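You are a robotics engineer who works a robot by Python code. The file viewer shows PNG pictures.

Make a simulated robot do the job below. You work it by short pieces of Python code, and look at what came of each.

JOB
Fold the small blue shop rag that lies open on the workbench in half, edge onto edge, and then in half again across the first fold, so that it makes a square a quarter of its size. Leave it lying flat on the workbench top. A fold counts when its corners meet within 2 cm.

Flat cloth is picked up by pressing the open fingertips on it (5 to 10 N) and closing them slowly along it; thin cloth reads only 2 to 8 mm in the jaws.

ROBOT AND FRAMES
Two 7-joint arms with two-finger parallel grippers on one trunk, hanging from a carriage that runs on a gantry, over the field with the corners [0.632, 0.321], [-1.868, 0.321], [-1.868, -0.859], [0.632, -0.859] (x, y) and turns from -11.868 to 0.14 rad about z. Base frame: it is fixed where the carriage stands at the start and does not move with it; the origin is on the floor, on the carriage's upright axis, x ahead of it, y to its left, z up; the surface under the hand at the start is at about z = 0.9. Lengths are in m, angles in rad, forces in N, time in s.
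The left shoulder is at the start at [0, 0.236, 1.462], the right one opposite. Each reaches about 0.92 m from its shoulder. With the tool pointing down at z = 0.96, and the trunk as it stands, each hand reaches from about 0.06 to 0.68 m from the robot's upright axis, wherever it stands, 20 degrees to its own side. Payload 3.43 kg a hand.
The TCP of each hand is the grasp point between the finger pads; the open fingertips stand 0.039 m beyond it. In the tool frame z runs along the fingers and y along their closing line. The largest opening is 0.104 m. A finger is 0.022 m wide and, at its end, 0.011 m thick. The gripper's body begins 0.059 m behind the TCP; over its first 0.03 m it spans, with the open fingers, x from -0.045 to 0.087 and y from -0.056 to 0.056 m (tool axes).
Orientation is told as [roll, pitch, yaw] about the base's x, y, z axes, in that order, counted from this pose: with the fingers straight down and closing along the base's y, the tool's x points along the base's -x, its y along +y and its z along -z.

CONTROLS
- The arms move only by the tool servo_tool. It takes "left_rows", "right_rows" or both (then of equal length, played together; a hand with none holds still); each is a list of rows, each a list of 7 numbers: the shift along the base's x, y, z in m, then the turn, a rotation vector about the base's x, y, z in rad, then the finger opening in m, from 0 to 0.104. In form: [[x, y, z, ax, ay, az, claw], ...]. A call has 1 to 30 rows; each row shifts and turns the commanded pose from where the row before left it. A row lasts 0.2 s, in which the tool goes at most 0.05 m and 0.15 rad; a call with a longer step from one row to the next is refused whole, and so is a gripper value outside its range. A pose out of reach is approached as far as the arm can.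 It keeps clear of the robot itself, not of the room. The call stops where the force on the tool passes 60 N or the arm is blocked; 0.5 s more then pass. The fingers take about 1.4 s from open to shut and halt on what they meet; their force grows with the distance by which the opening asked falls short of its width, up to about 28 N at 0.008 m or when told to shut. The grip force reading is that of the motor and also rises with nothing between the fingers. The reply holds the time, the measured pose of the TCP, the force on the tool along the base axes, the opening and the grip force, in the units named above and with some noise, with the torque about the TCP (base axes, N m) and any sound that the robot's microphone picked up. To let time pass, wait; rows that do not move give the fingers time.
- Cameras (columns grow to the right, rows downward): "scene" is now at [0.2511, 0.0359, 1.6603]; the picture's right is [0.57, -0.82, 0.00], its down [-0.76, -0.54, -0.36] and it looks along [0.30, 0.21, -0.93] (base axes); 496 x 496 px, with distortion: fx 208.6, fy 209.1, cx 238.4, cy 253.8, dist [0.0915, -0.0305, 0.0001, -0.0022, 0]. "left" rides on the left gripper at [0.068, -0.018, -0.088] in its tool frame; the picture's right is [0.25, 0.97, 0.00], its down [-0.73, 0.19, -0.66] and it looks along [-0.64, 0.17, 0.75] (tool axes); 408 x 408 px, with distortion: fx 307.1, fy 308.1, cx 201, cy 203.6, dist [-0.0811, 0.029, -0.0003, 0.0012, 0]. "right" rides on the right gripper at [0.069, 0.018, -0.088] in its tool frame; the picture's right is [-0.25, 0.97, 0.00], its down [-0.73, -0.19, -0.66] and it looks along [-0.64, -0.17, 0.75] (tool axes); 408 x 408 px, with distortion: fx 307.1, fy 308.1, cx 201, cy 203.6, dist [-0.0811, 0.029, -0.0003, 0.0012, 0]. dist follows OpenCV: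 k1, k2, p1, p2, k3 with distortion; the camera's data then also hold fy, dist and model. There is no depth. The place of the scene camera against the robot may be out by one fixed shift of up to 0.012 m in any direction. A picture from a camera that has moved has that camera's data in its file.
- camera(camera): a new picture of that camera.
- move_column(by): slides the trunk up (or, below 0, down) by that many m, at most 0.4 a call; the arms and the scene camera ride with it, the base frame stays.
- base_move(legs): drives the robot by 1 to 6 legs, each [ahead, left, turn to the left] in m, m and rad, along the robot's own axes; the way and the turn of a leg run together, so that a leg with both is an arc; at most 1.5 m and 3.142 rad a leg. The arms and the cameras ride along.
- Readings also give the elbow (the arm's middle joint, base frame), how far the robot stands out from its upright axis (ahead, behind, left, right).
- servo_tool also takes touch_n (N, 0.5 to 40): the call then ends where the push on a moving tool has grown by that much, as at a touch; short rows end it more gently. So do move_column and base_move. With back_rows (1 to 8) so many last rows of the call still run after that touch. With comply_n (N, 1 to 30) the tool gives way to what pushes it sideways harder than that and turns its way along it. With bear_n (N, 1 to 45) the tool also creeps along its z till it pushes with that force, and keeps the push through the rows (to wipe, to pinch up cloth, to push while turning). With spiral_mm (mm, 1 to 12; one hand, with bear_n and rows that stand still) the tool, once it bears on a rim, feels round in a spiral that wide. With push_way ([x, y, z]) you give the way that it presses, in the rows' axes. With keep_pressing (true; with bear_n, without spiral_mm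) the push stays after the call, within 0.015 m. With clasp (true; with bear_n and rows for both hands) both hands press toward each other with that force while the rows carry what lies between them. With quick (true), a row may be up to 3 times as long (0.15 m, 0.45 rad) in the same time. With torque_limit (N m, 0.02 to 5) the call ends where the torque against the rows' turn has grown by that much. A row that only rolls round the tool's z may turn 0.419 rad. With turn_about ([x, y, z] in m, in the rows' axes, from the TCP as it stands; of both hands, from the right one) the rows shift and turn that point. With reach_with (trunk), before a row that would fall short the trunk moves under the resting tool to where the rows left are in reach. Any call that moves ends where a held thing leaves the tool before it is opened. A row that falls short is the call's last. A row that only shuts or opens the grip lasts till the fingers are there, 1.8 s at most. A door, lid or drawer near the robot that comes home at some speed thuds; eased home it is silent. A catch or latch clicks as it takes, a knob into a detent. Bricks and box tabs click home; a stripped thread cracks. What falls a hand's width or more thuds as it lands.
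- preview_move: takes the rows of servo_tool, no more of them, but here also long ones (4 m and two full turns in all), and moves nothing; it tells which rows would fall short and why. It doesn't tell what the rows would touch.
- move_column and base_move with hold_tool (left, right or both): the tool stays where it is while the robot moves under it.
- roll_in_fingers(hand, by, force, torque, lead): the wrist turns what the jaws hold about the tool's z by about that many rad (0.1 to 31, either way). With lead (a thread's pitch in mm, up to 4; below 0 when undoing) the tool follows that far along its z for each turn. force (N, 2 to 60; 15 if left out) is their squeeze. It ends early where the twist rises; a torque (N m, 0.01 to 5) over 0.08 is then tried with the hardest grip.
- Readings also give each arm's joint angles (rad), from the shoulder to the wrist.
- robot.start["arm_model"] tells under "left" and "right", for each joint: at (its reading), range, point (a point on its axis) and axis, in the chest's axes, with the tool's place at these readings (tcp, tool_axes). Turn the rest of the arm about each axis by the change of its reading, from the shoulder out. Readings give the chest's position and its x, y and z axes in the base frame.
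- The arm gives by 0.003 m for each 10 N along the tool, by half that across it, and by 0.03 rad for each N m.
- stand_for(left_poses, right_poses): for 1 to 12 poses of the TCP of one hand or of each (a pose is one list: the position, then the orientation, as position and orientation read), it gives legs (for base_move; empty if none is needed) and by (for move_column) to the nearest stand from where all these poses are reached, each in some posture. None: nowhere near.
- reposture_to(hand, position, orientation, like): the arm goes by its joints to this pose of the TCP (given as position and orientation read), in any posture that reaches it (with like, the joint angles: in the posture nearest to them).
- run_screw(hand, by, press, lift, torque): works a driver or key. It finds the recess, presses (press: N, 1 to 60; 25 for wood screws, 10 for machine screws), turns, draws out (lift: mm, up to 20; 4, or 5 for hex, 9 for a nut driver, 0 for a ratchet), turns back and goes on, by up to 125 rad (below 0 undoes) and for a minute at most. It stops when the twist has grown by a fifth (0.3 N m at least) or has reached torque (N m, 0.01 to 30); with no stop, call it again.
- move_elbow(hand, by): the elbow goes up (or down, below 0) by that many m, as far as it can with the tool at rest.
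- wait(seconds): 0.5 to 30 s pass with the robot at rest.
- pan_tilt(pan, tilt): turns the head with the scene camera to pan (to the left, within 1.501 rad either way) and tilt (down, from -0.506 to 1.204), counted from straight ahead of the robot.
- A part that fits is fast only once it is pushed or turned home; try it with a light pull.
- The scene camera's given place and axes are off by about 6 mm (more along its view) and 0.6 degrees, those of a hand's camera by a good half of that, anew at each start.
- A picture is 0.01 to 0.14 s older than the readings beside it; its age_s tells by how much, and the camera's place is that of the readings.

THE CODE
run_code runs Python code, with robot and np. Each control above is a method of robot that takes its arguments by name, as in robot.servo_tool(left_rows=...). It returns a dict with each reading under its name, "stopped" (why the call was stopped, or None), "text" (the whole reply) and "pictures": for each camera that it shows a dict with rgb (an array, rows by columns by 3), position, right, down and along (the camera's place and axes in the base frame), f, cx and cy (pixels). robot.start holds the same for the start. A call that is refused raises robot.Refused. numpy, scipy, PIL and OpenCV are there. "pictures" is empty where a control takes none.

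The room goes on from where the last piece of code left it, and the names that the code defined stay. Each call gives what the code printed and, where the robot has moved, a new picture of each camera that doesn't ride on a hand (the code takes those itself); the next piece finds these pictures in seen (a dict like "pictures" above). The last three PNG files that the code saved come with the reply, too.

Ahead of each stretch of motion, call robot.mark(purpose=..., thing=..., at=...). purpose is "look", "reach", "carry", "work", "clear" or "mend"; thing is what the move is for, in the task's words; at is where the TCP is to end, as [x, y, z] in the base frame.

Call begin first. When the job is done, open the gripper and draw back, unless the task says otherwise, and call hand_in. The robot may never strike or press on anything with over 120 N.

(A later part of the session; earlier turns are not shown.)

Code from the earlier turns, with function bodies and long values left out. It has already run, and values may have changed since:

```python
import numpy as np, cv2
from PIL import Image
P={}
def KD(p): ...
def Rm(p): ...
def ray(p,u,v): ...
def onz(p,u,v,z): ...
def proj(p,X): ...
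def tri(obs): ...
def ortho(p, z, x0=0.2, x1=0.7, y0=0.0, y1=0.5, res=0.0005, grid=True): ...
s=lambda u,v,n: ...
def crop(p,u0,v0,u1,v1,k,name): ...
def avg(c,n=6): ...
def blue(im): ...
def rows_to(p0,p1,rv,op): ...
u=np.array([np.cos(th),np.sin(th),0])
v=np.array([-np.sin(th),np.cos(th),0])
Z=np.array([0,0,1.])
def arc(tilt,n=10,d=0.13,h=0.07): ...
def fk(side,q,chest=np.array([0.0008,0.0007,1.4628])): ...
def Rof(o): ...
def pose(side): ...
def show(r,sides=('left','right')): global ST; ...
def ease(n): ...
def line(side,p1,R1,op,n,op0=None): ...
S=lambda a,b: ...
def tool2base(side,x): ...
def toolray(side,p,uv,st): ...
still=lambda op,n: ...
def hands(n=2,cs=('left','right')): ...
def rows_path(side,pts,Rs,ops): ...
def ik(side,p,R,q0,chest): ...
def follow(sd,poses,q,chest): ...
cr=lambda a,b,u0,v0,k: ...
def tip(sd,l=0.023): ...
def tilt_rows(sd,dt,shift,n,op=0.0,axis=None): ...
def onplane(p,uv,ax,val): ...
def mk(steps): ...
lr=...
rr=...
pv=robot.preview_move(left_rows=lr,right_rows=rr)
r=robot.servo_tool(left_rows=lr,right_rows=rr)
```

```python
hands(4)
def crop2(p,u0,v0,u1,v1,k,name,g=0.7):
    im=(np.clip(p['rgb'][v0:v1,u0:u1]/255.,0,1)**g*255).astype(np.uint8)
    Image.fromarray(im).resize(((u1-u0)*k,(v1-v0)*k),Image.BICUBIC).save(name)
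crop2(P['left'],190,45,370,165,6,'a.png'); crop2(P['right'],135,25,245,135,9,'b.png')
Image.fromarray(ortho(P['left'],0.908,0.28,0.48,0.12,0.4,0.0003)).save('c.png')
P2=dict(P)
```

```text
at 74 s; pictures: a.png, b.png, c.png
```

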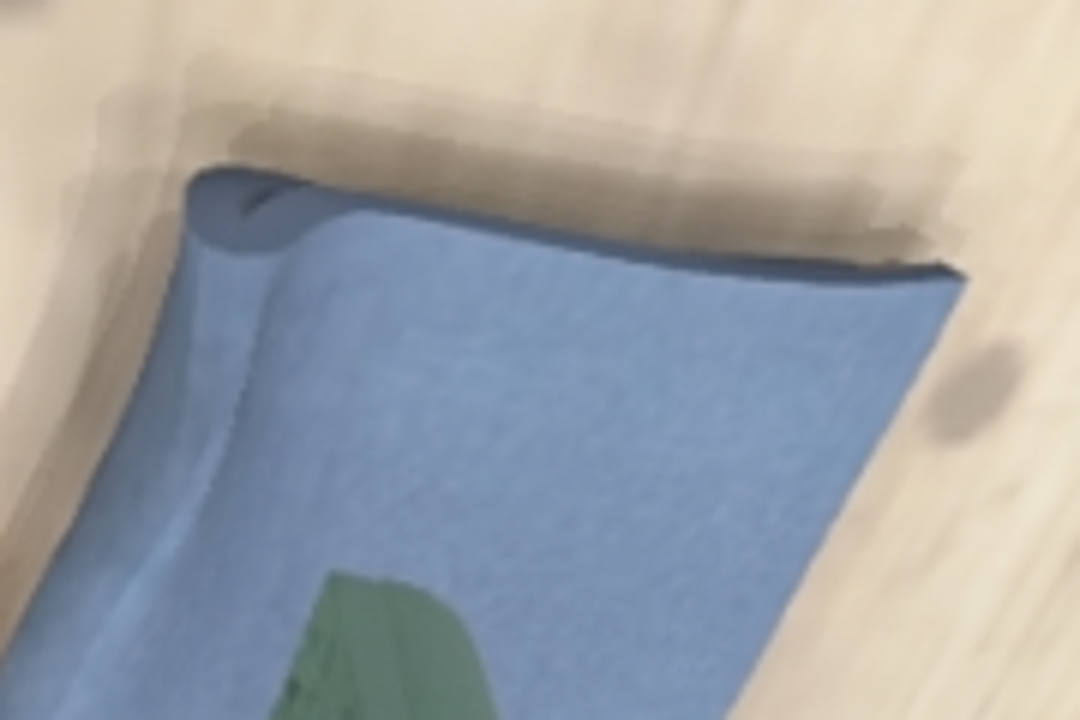

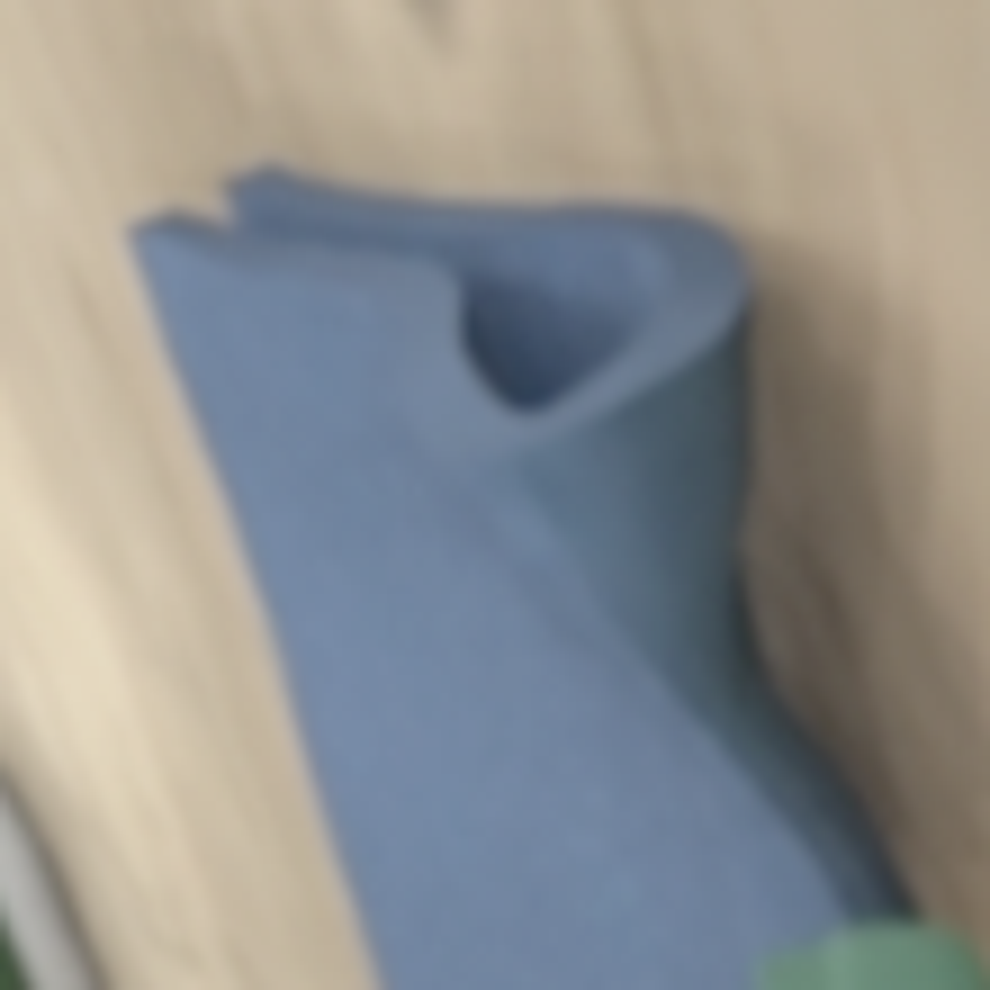

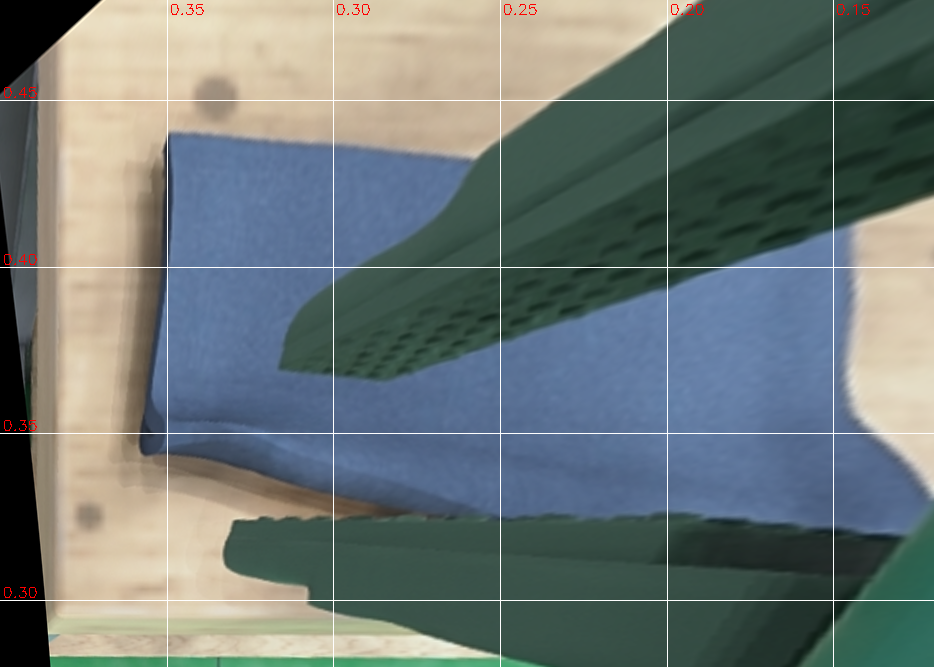

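```python
th2=-0.13
u2=np.array([np.cos(th2),np.sin(th2),0]); v2=np.array([-np.sin(th2),np.cos(th2),0])
for yaw in (th2-np.pi,th2):
    lr=line('left',[0.378,0.258,1.04],Rof([0,0,yaw]),0.06,15); rr=line('right',[0.39,0.04,1.04],Rof([0,0,1.47]),0.05,15)
    for tilt in (0.9,1.2):
        ex=[[0,0,-0.1,0,0,0,0.06],[0.0,-0.03,0.1,0,0,0,0]]+[[0,0.018,-0.0135]+list(-u2*tilt/8)+[0]]*8
        ex=[[float(x) for x in e] for e in ex]
        print(round(yaw,2),tilt,np.abs(np.array(lr))[:,3:6].max(),robot.preview_move(left_rows=lr+ex,right_rows=rr+[[0,0,0,0,0,0,0.05]]*len(ex))['text'])
```

```text
-3.27 0.9 0.1354138635108053 every row is in reach
-3.27 1.2 0.1354138635108053 every row is in reach
-0.13 0.9 0.12985228785859387 every row is in reach
-0.13 1.2 0.12985228785859387 every row is in reach
at 74 s; pictures: scene
```

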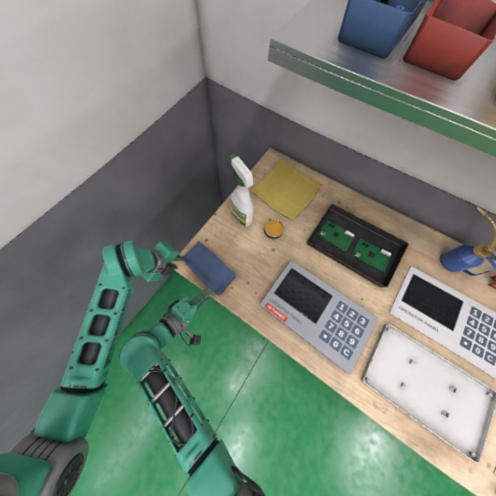

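```python
RL2=Rof([0,0,th2-np.pi])
lr=line('left',[0.378,0.258,1.04],RL2,0.06,15); rr=line('right',[0.39,0.04,1.04],Rof([0,0,1.47]),0.05,15)
robot.mark(purpose='reach',thing='blue shop rag',at=[0.378,0.258,0.94])
r=robot.servo_tool(left_rows=lr,right_rows=rr); show(r)
hands(4)
Image.fromarray(ortho(P['left'],0.908,0.28,0.48,0.12,0.4,0.0003)).save('c.png')
P3=dict(P)
```

```text
stopped None t 77.5
left [0.377, 0.2565, 1.0413] [-0.001, 0.002, 3.014] F [-0.1, 0.2, -0.2] T [0.01, -0.01, 0.01] op 0.0597 g 0.0
right [0.3905, 0.0396, 1.0414] [-0.002, 0.001, 1.475] F [0.5, 0.9, 0.7] T [-0.02, -0.01, 0.02] op 0.0496 g 0.0
at 77 s; pictures: scene, left.png, right.png, c.png
```

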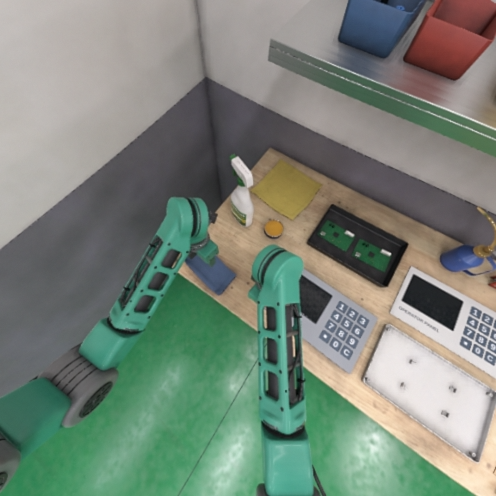

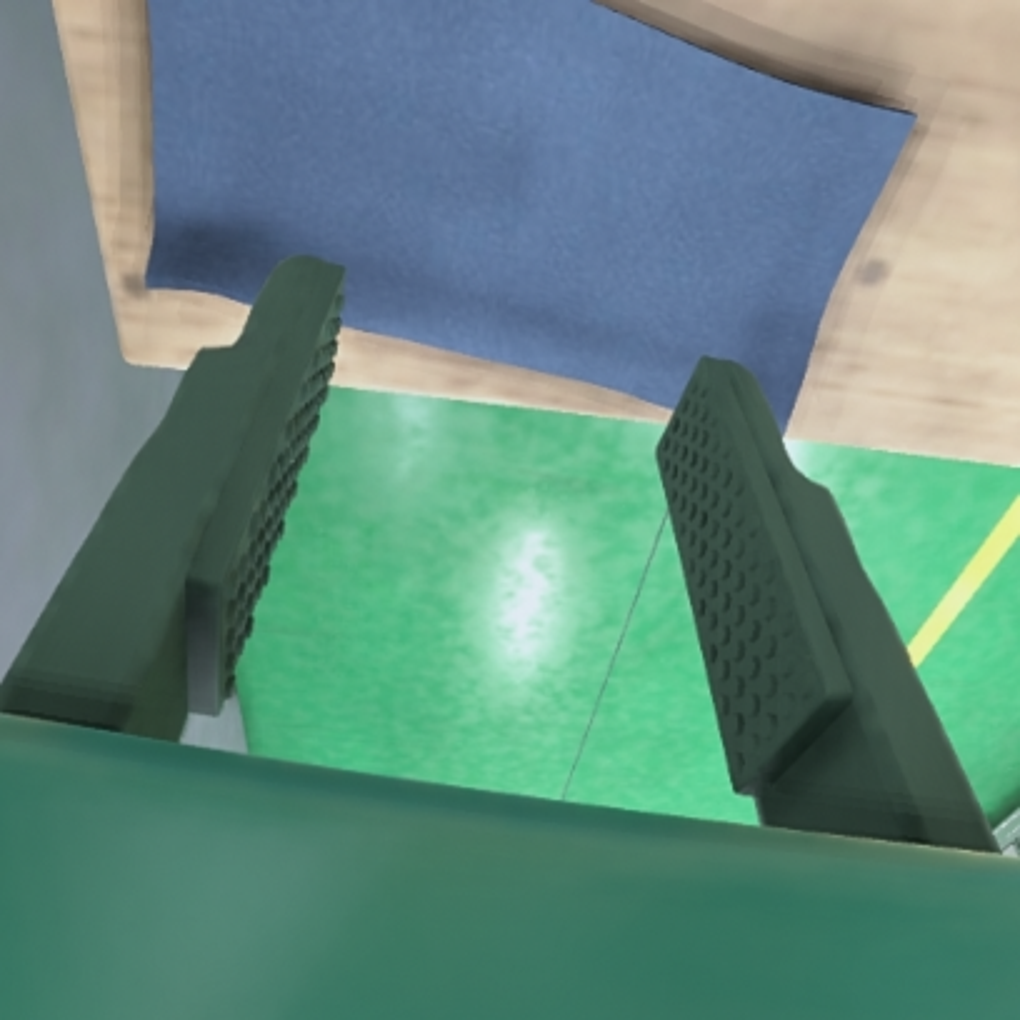

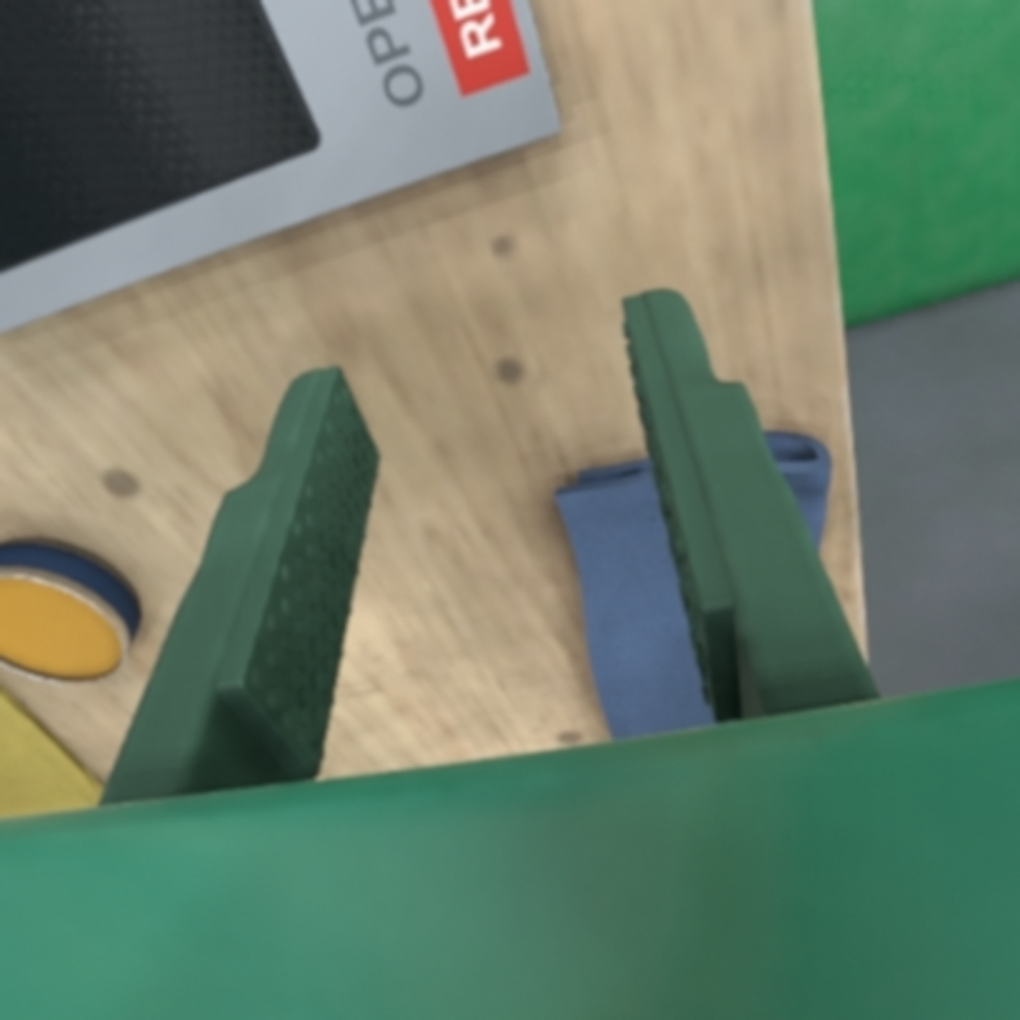

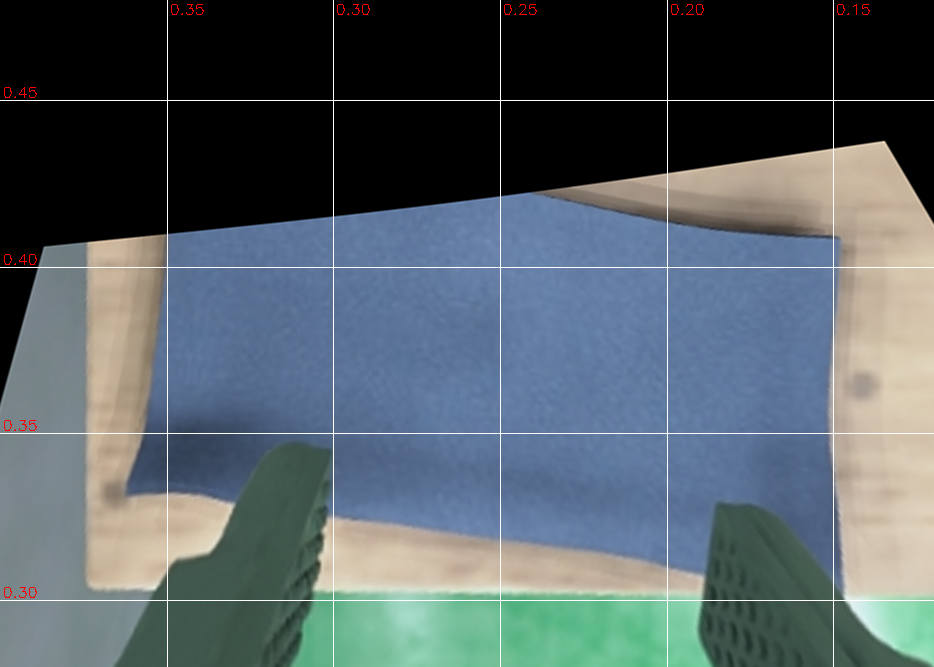

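```python
P3['right']=avg('right',8)
crop2(P3['right'],210,160,345,220,8,'a.png')
TR=tri([(P3['right'],*S(555,493)),(P2['right'],*cr(130,233,135,25,9)),(P3['left'],*S(917,115))]); print('top R',TR)
TR2=tri([(P3['right'],*S(555,493)),(P2['right'],*cr(130,233,135,25,9))]); print('top R (right cam)',TR2)
BR=tri([(P3['right'],*S(578,476)),(P2['right'],*cr(222,188,135,25,9))]); print('bot R (right cam)',BR)
print('apex R',tri([(P3['right'],*S(830,465)),(P2['right'],*cr(500,470,135,25,9))]))
print('top L',[onz(P2['left'],*cr(968,280,190,45,6),z).round(4) for z in (0.906,0.909,0.912)])
print('apex L',tri([(P3['left'],*S(146,287)),(P2['left'],*cr(225,252,190,45,6))]))
print('knots',tri([(P3['left'],*S(874,270)),(P2['left'],*S(560,738))]),tri([(P3['left'],*S(874,270)),(P3['right'],*S(510,371))]),tri([(P3['left'],*S(134,286)),(P2['left'],*S(480,95))]))
P3['scene']=avg('scene',6)
Image.fromarray(ortho(P3['scene'],0.908,0.28,0.48,0.12,0.4,0.0003)).save('c.png')
```

```text
top R (array([0.41006316, 0.15182597, 0.91204594]), [0.0019, 0.0027, 0.0015])
top R (right cam) (array([0.41126167, 0.15317404, 0.91062831]), [0.0019, 0.0019])
bot R (right cam) (array([0.40161416, 0.15198677, 0.90557932]), [0.0017, 0.0017])
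apex R (array([0.31560841, 0.16052675, 0.92611575]), [0.0017, 0.0017])
top L [array([0.443 , 0.3484, 0.906 ]), array([0.4392, 0.3497, 0.909 ]), array([0.4355, 0.351 , 0.912 ])]
apex L (array([0.33964697, 0.35646966, 0.92247128]), [0.0008, 0.0008])
knots (array([0.37857195, 0.15955539, 0.93293578]), [0.0052, 0.0052]) (array([0.38663053, 0.1204327 , 0.8924585 ]), [0.0295, 0.0295]) (array([0.32780074, 0.37056454, 0.89950568]), [0.0009, 0.0009])
at 77 s; pictures: a.png, c.png
```

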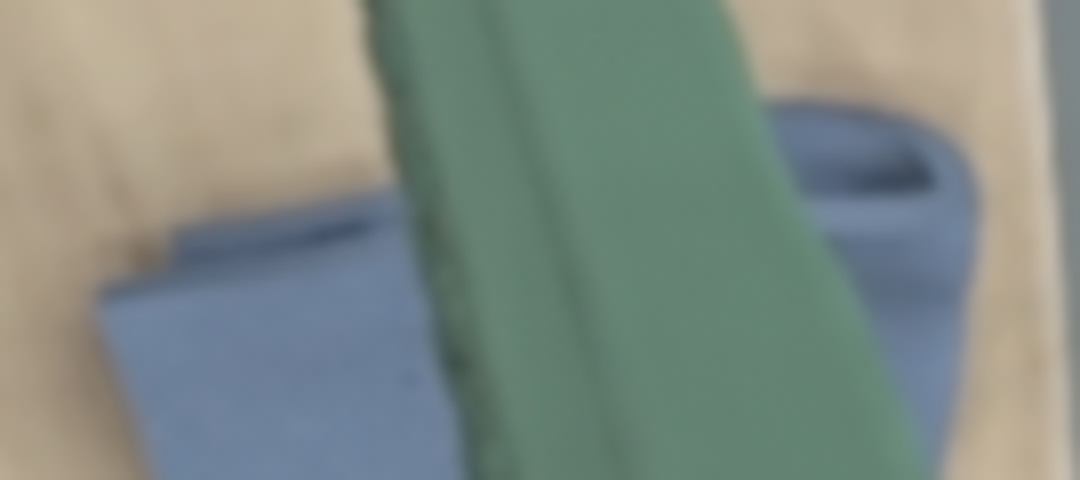

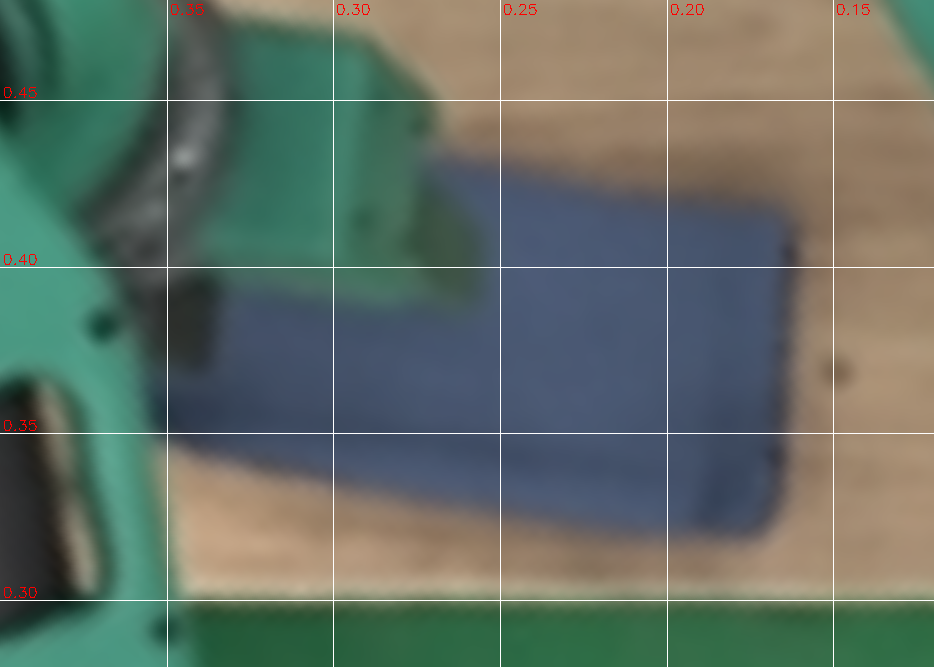

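```python
RLc=Rof([0,0,-0.13-np.pi])
pc=np.array([0.332,0.258,0.967])
robot.mark(purpose='reach',thing='blue shop rag',at=pc.tolist())
r=robot.servo_tool(left_rows=line('left',pc,RLc,0.104,7)); show(r,['left'])
hands(1,['left']); Pa=P['left']; Image.fromarray(Pa['rgb']).resize((1020,1020),Image.BICUBIC).save('a.png')
```

```text
stopped None t 79.2
left [0.3321, 0.2583, 0.9668] [-0.001, 0.001, 3.014] F [0.3, -0.4, 0.4] T [0.06, 0.0, 0.03] op 0.1035 g 0.1
at 79 s; pictures: scene, left.png, a.png
```

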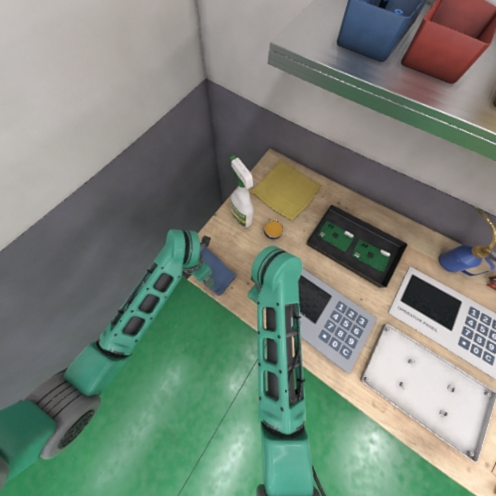

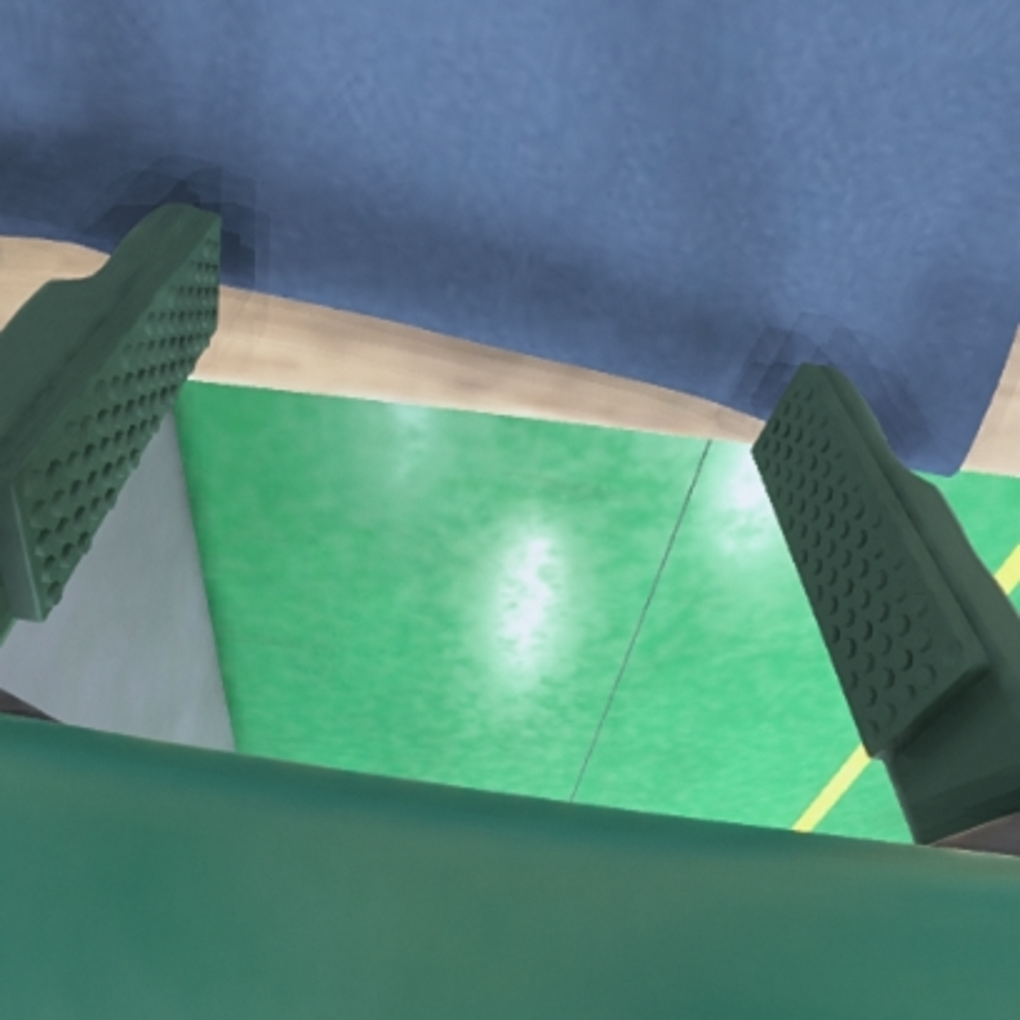

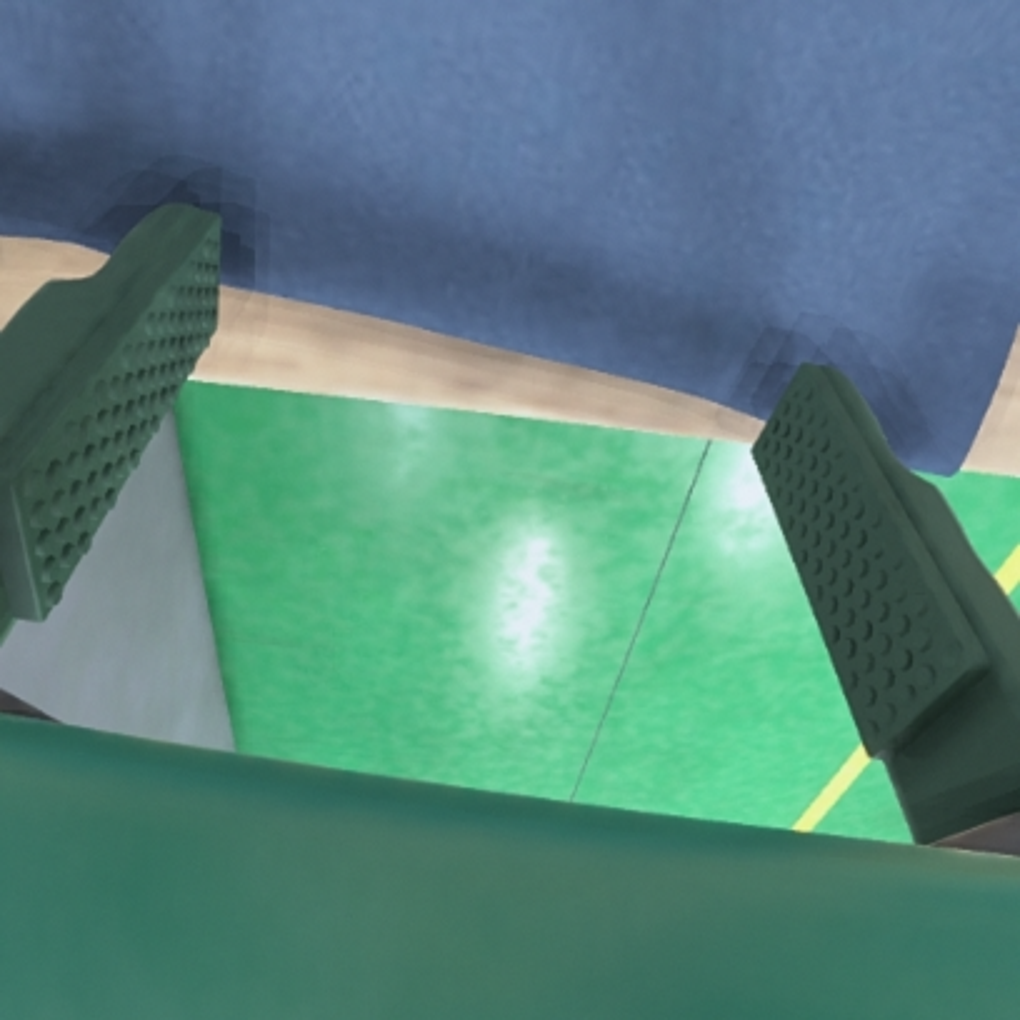

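```python
robot.mark(purpose='work',thing='blue shop rag',at=[0.321,0.2597,0.946])
st=[(0,-0.004),(0,-0.004),(-0.003,-0.002),(-0.003,-0.002),(-0.003,-0.003),(-0.002,-0.003),(0,-0.002),(0,-0.002)]
rows=[[float(x) for x in list(u2*a+Z*b)]+[0,0,0,0.104] for a,b in st]
r=robot.servo_tool(left_rows=rows,touch_n=4); show(r,['left'])
hands(1)
crop2(P['right'],210,160,345,220,8,'a.png')
```

```text
stopped stopped in row 8 (left hand): the force on the tool changed by as much as was asked; the commanded pose now lies on the row's line, as far along as the tool got t 81.7
left [0.3199, 0.2616, 0.9467] [-0.002, 0.001, 3.014] F [-1.4, -0.6, 2.2] T [0.06, 0.03, -0.01] op 0.1035 g 0.0
at 82 s; pictures: scene, left.png, right.png, a.png
```

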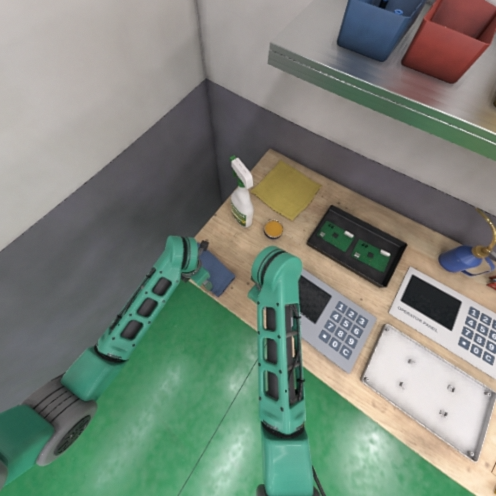

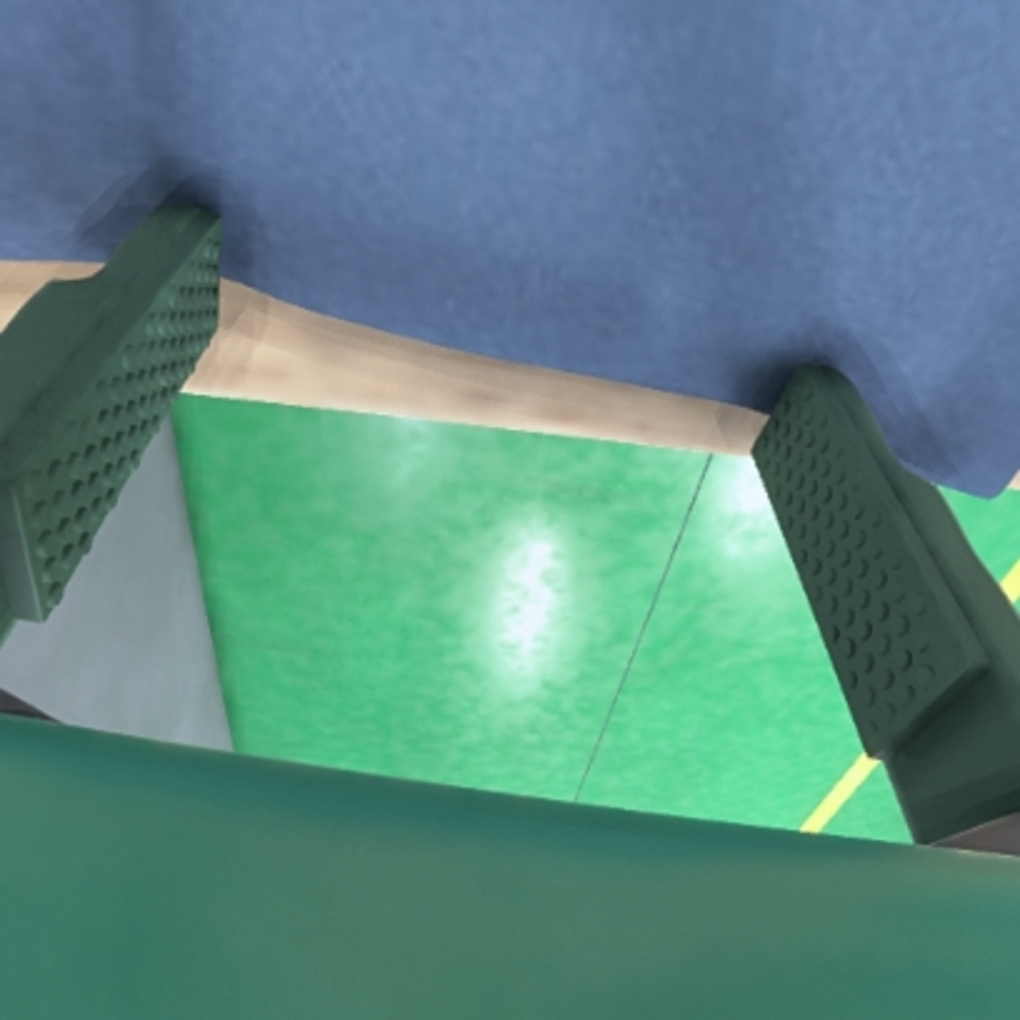

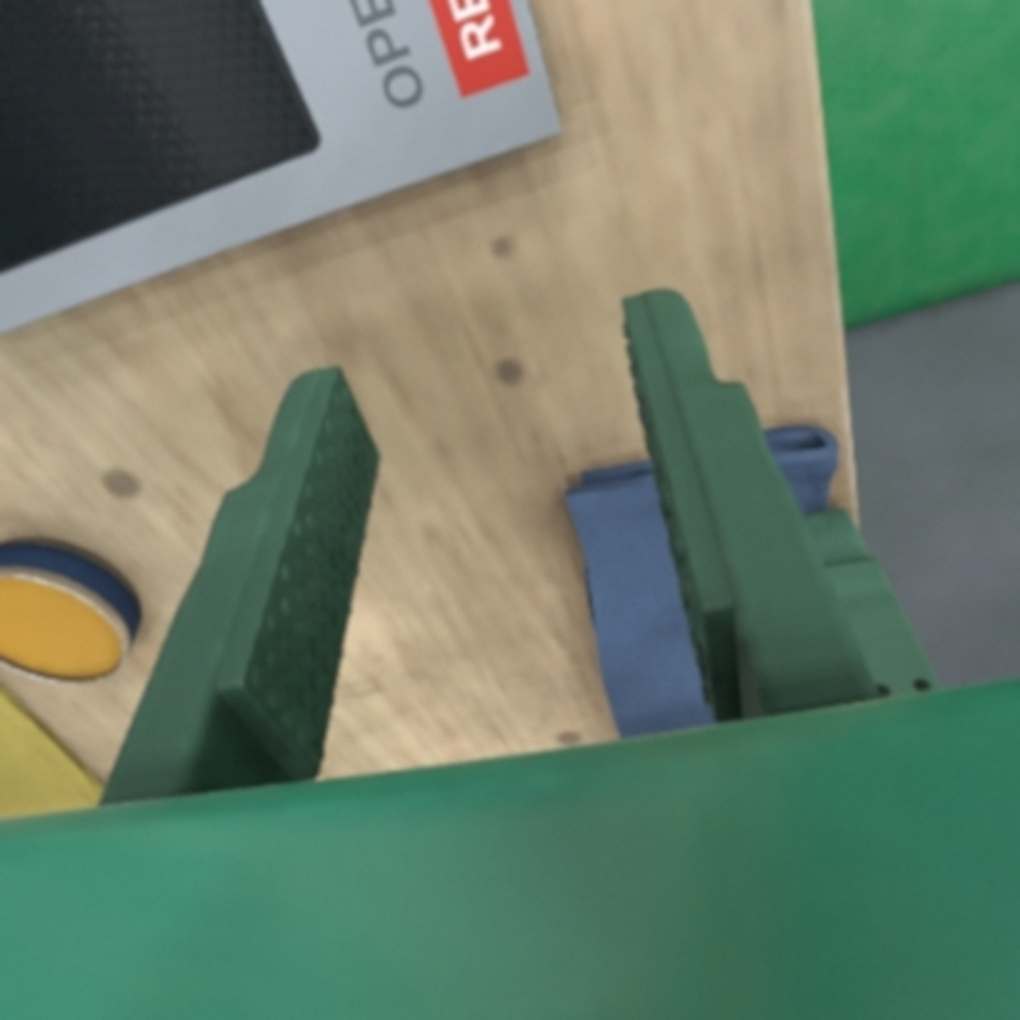

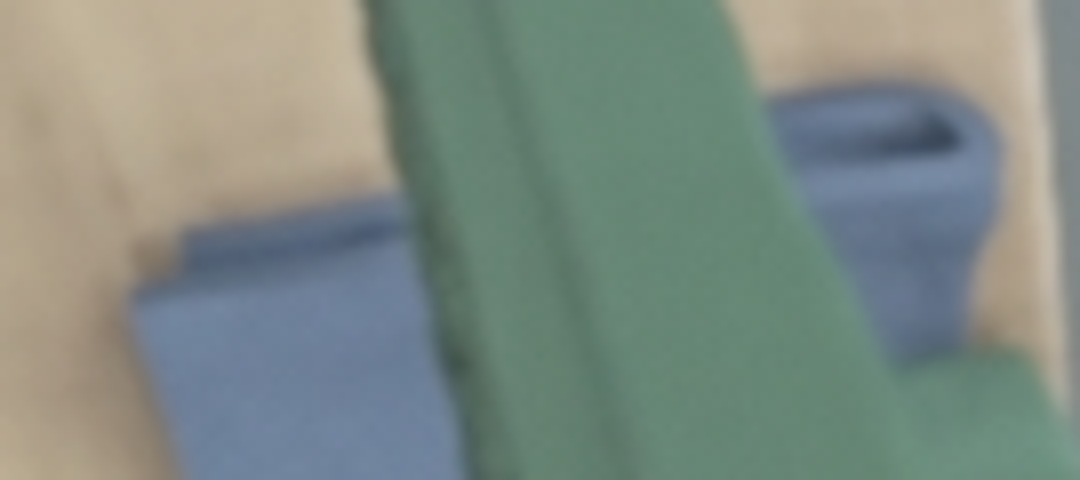

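```python
robot.mark(purpose='reach',thing='blue shop rag',at=[0.369,0.254,0.94])
p0,_=pose('left'); tg=np.array([0.369,0.254,0.965])
fr=[(0,0.007,0.104),(0.02,0.018,0.104),(0.15,0.026,0.09),(0.4,0.029,0.075),(0.68,0.027,0.06),(0.9,0.023,0.06),(1.0,0.0183,0.06)]
pts=[np.r_[(p0+(tg-p0)*f)[:2],p0[2]+h] for f,h,o in fr]
r=robot.servo_tool(left_rows=rows_path('left',pts,[Rof([0,0,-0.135-np.pi])]*7,[f[2] for f in fr])); show(r,['left'])
hands(3); P4=dict(P)
crop2(P['right'],210,160,345,220,8,'a.png')
Image.fromarray(ortho(P['left'],0.909,0.28,0.48,0.12,0.4,0.0003)).save('c.png')
import os; os.remove('right.png')
```

```text
stopped None t 83.5
left [0.3697, 0.2516, 0.9638] [0.004, -0.005, 3.007] F [-0.7, 0.2, 0.3] T [-0.02, 0.01, 0.02] op 0.0603 g 0.1
at 83 s; pictures: scene, left.png, a.png, c.png
```

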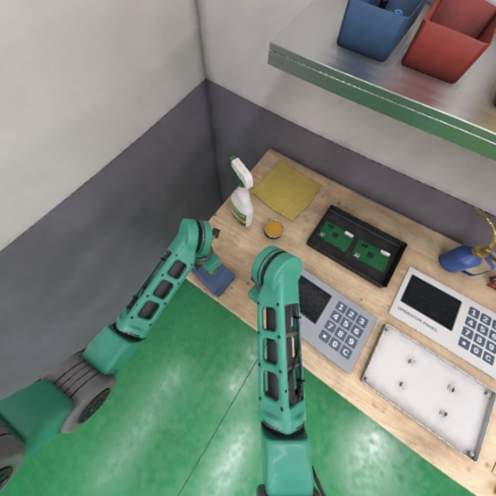

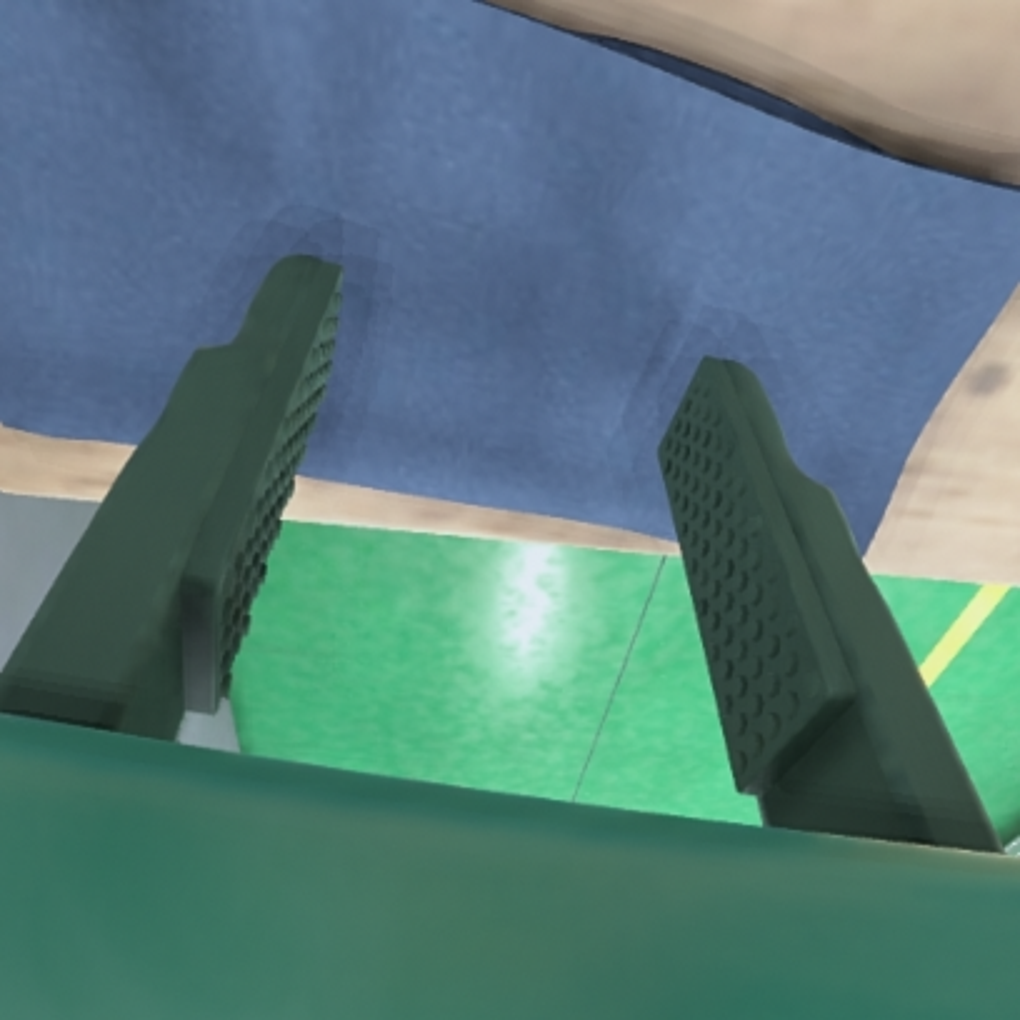

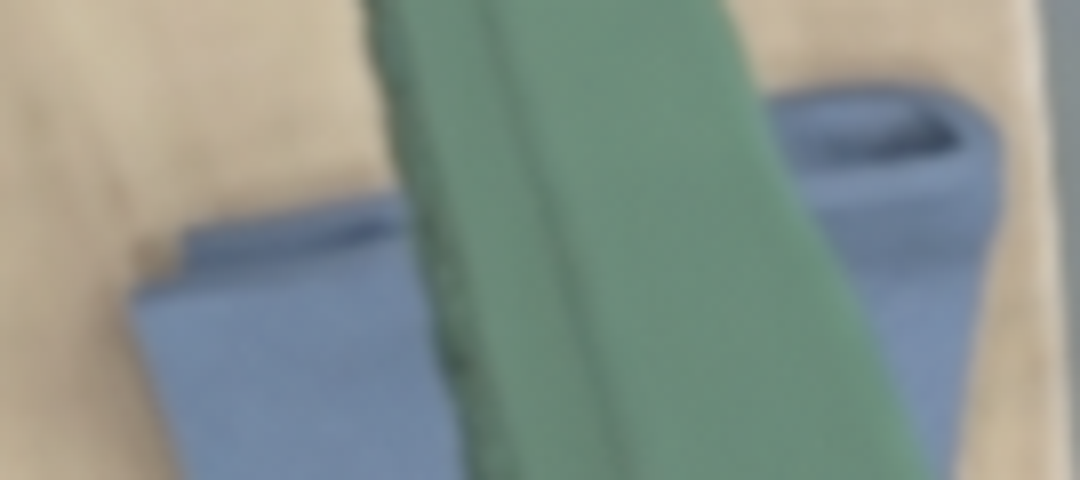

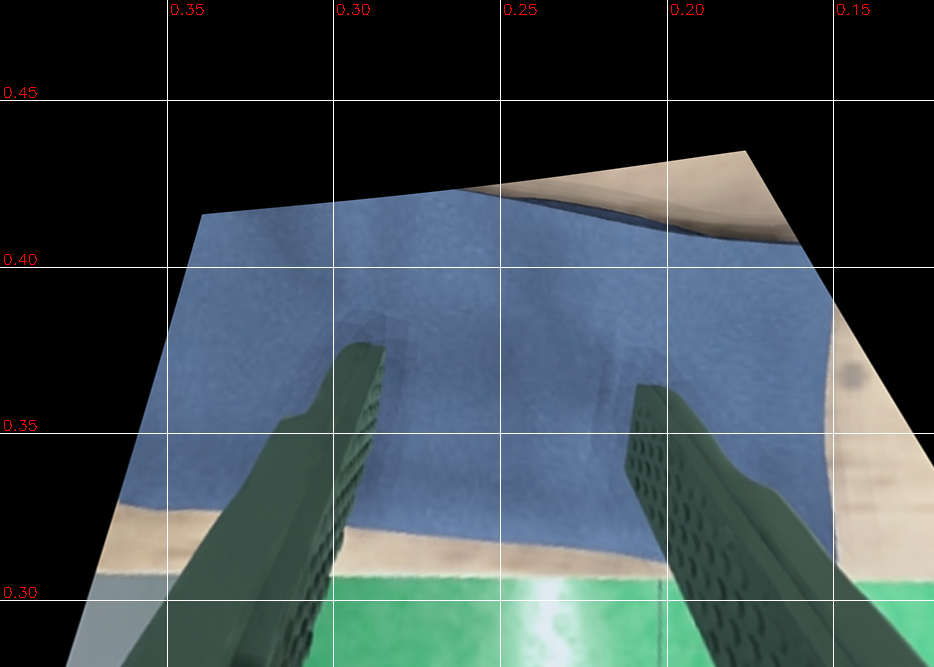

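```python
robot.mark(purpose='reach',thing='blue shop rag',at=[0.370,0.2525,0.939])
r=robot.servo_tool(left_rows=line('left',[0.3695,0.2522,0.946],Rof([0,0,-0.135-np.pi]),0.06,3)); show(r,['left'])
r=robot.servo_tool(left_rows=still(0.06,5),bear_n=8); show(r,['left'])
robot.mark(purpose='work',thing='blue shop rag',at=[0.370,0.2525,0.93])
rows=[[0,0,-0.0007,0,0,0,o] for o in (0.056,0.052,0.048,0.044,0.040,0.036)]
r=robot.servo_tool(left_rows=rows,bear_n=8); show(r,['left'])
hands(1)
```

```text
stopped None t 84.5
left [0.3688, 0.2546, 0.9478] [-0.002, 0.0, 3.001] F [0.6, -0.9, 0.1] T [-0.02, -0.03, 0.01] op 0.0603 g 0.1
stopped None t 85.8
left [0.3683, 0.2537, 0.9386] [-0.002, 0.0, 3.003] F [-3.8, 0.8, 6.8] T [0.0, 0.09, -0.02] op 0.0604 g 0.0
stopped None t 116.0
left [0.3701, 0.2538, 0.9335] [-0.003, 0.006, 3.0] F [0.1, 0.1, 8.6] T [-0.02, 0.0, -0.02] op 0.0351 g 0.1
at 116 s; pictures: scene, left.png, right.png
```

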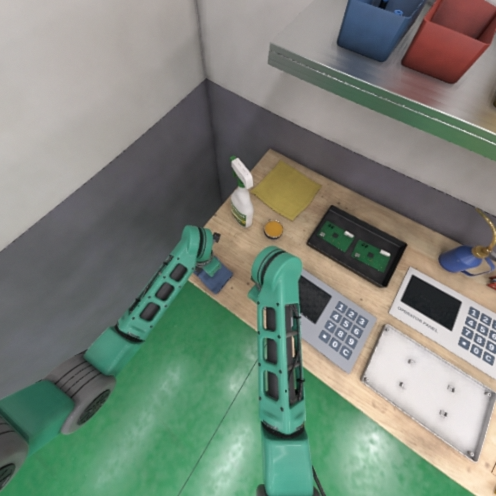

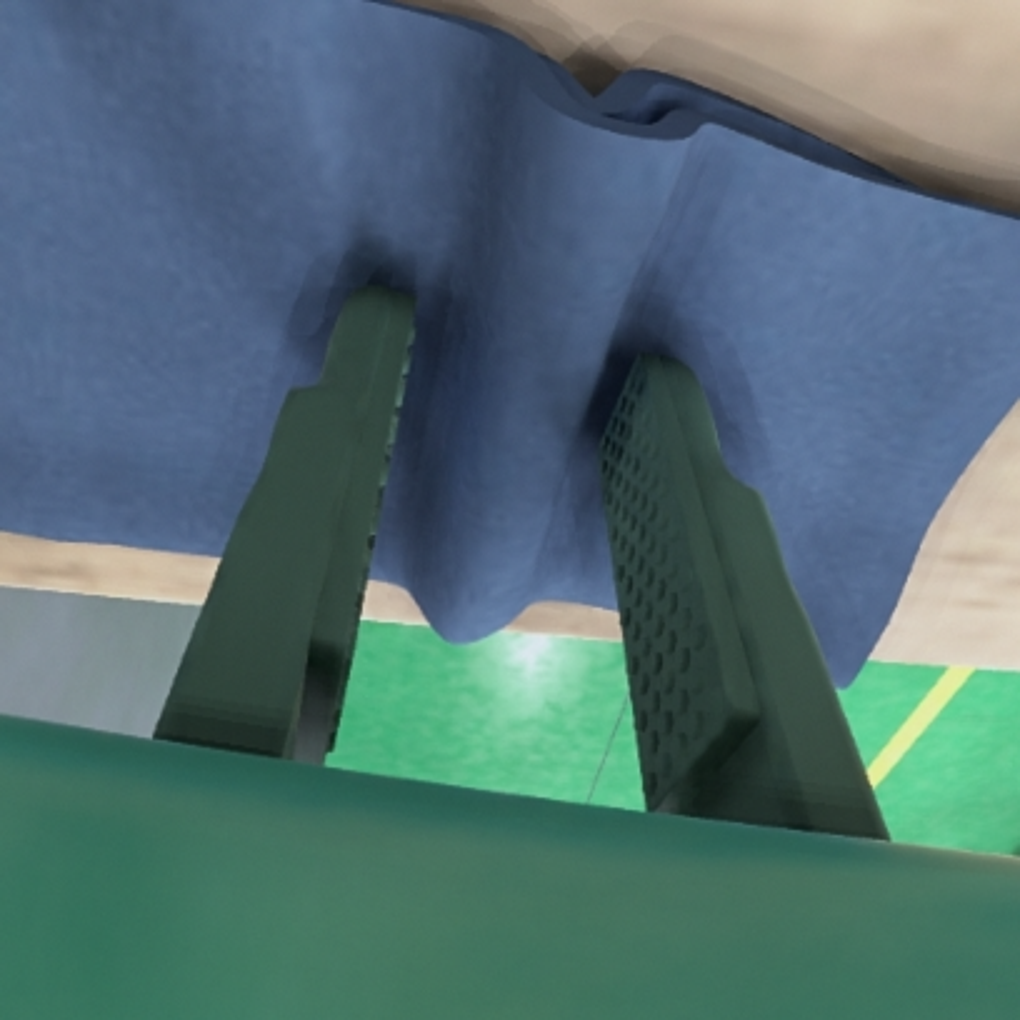

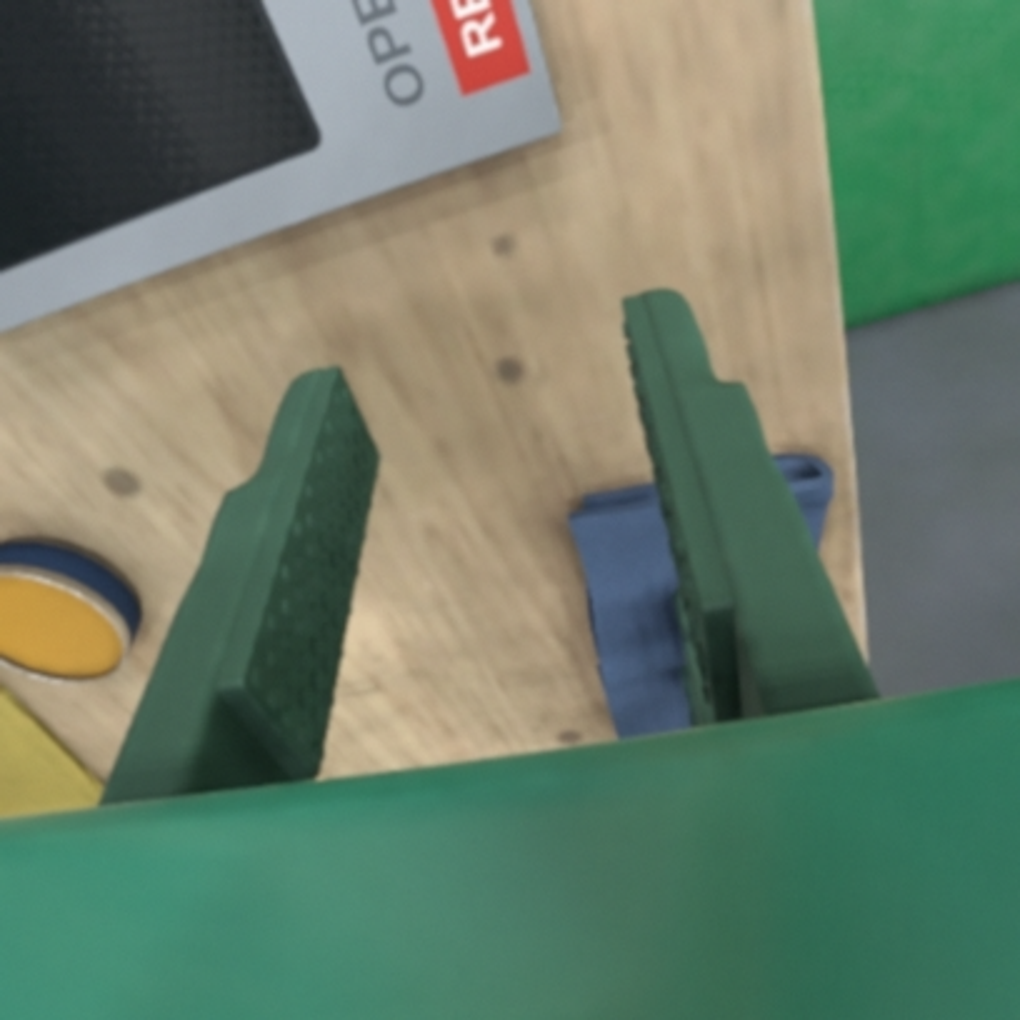

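```python
rows=[[0,0,-dz,0,0,0,o] for dz,o in ((0.0011,0.030),(0.0011,0.024),(0.0011,0.018),(0.0010,0.012),(0,0.0),(0,0.0))]
r=robot.servo_tool(left_rows=rows,bear_n=8); show(r,['left'])
hands(1)
```

```text
stopped None t 118.0
left [0.3703, 0.2535, 0.9285] [-0.004, 0.003, 2.997] F [-0.8, 0.6, 7.5] T [0.07, 0.02, -0.01] op 0.009 g 26.1
at 118 s; pictures: scene, left.png, right.png
```

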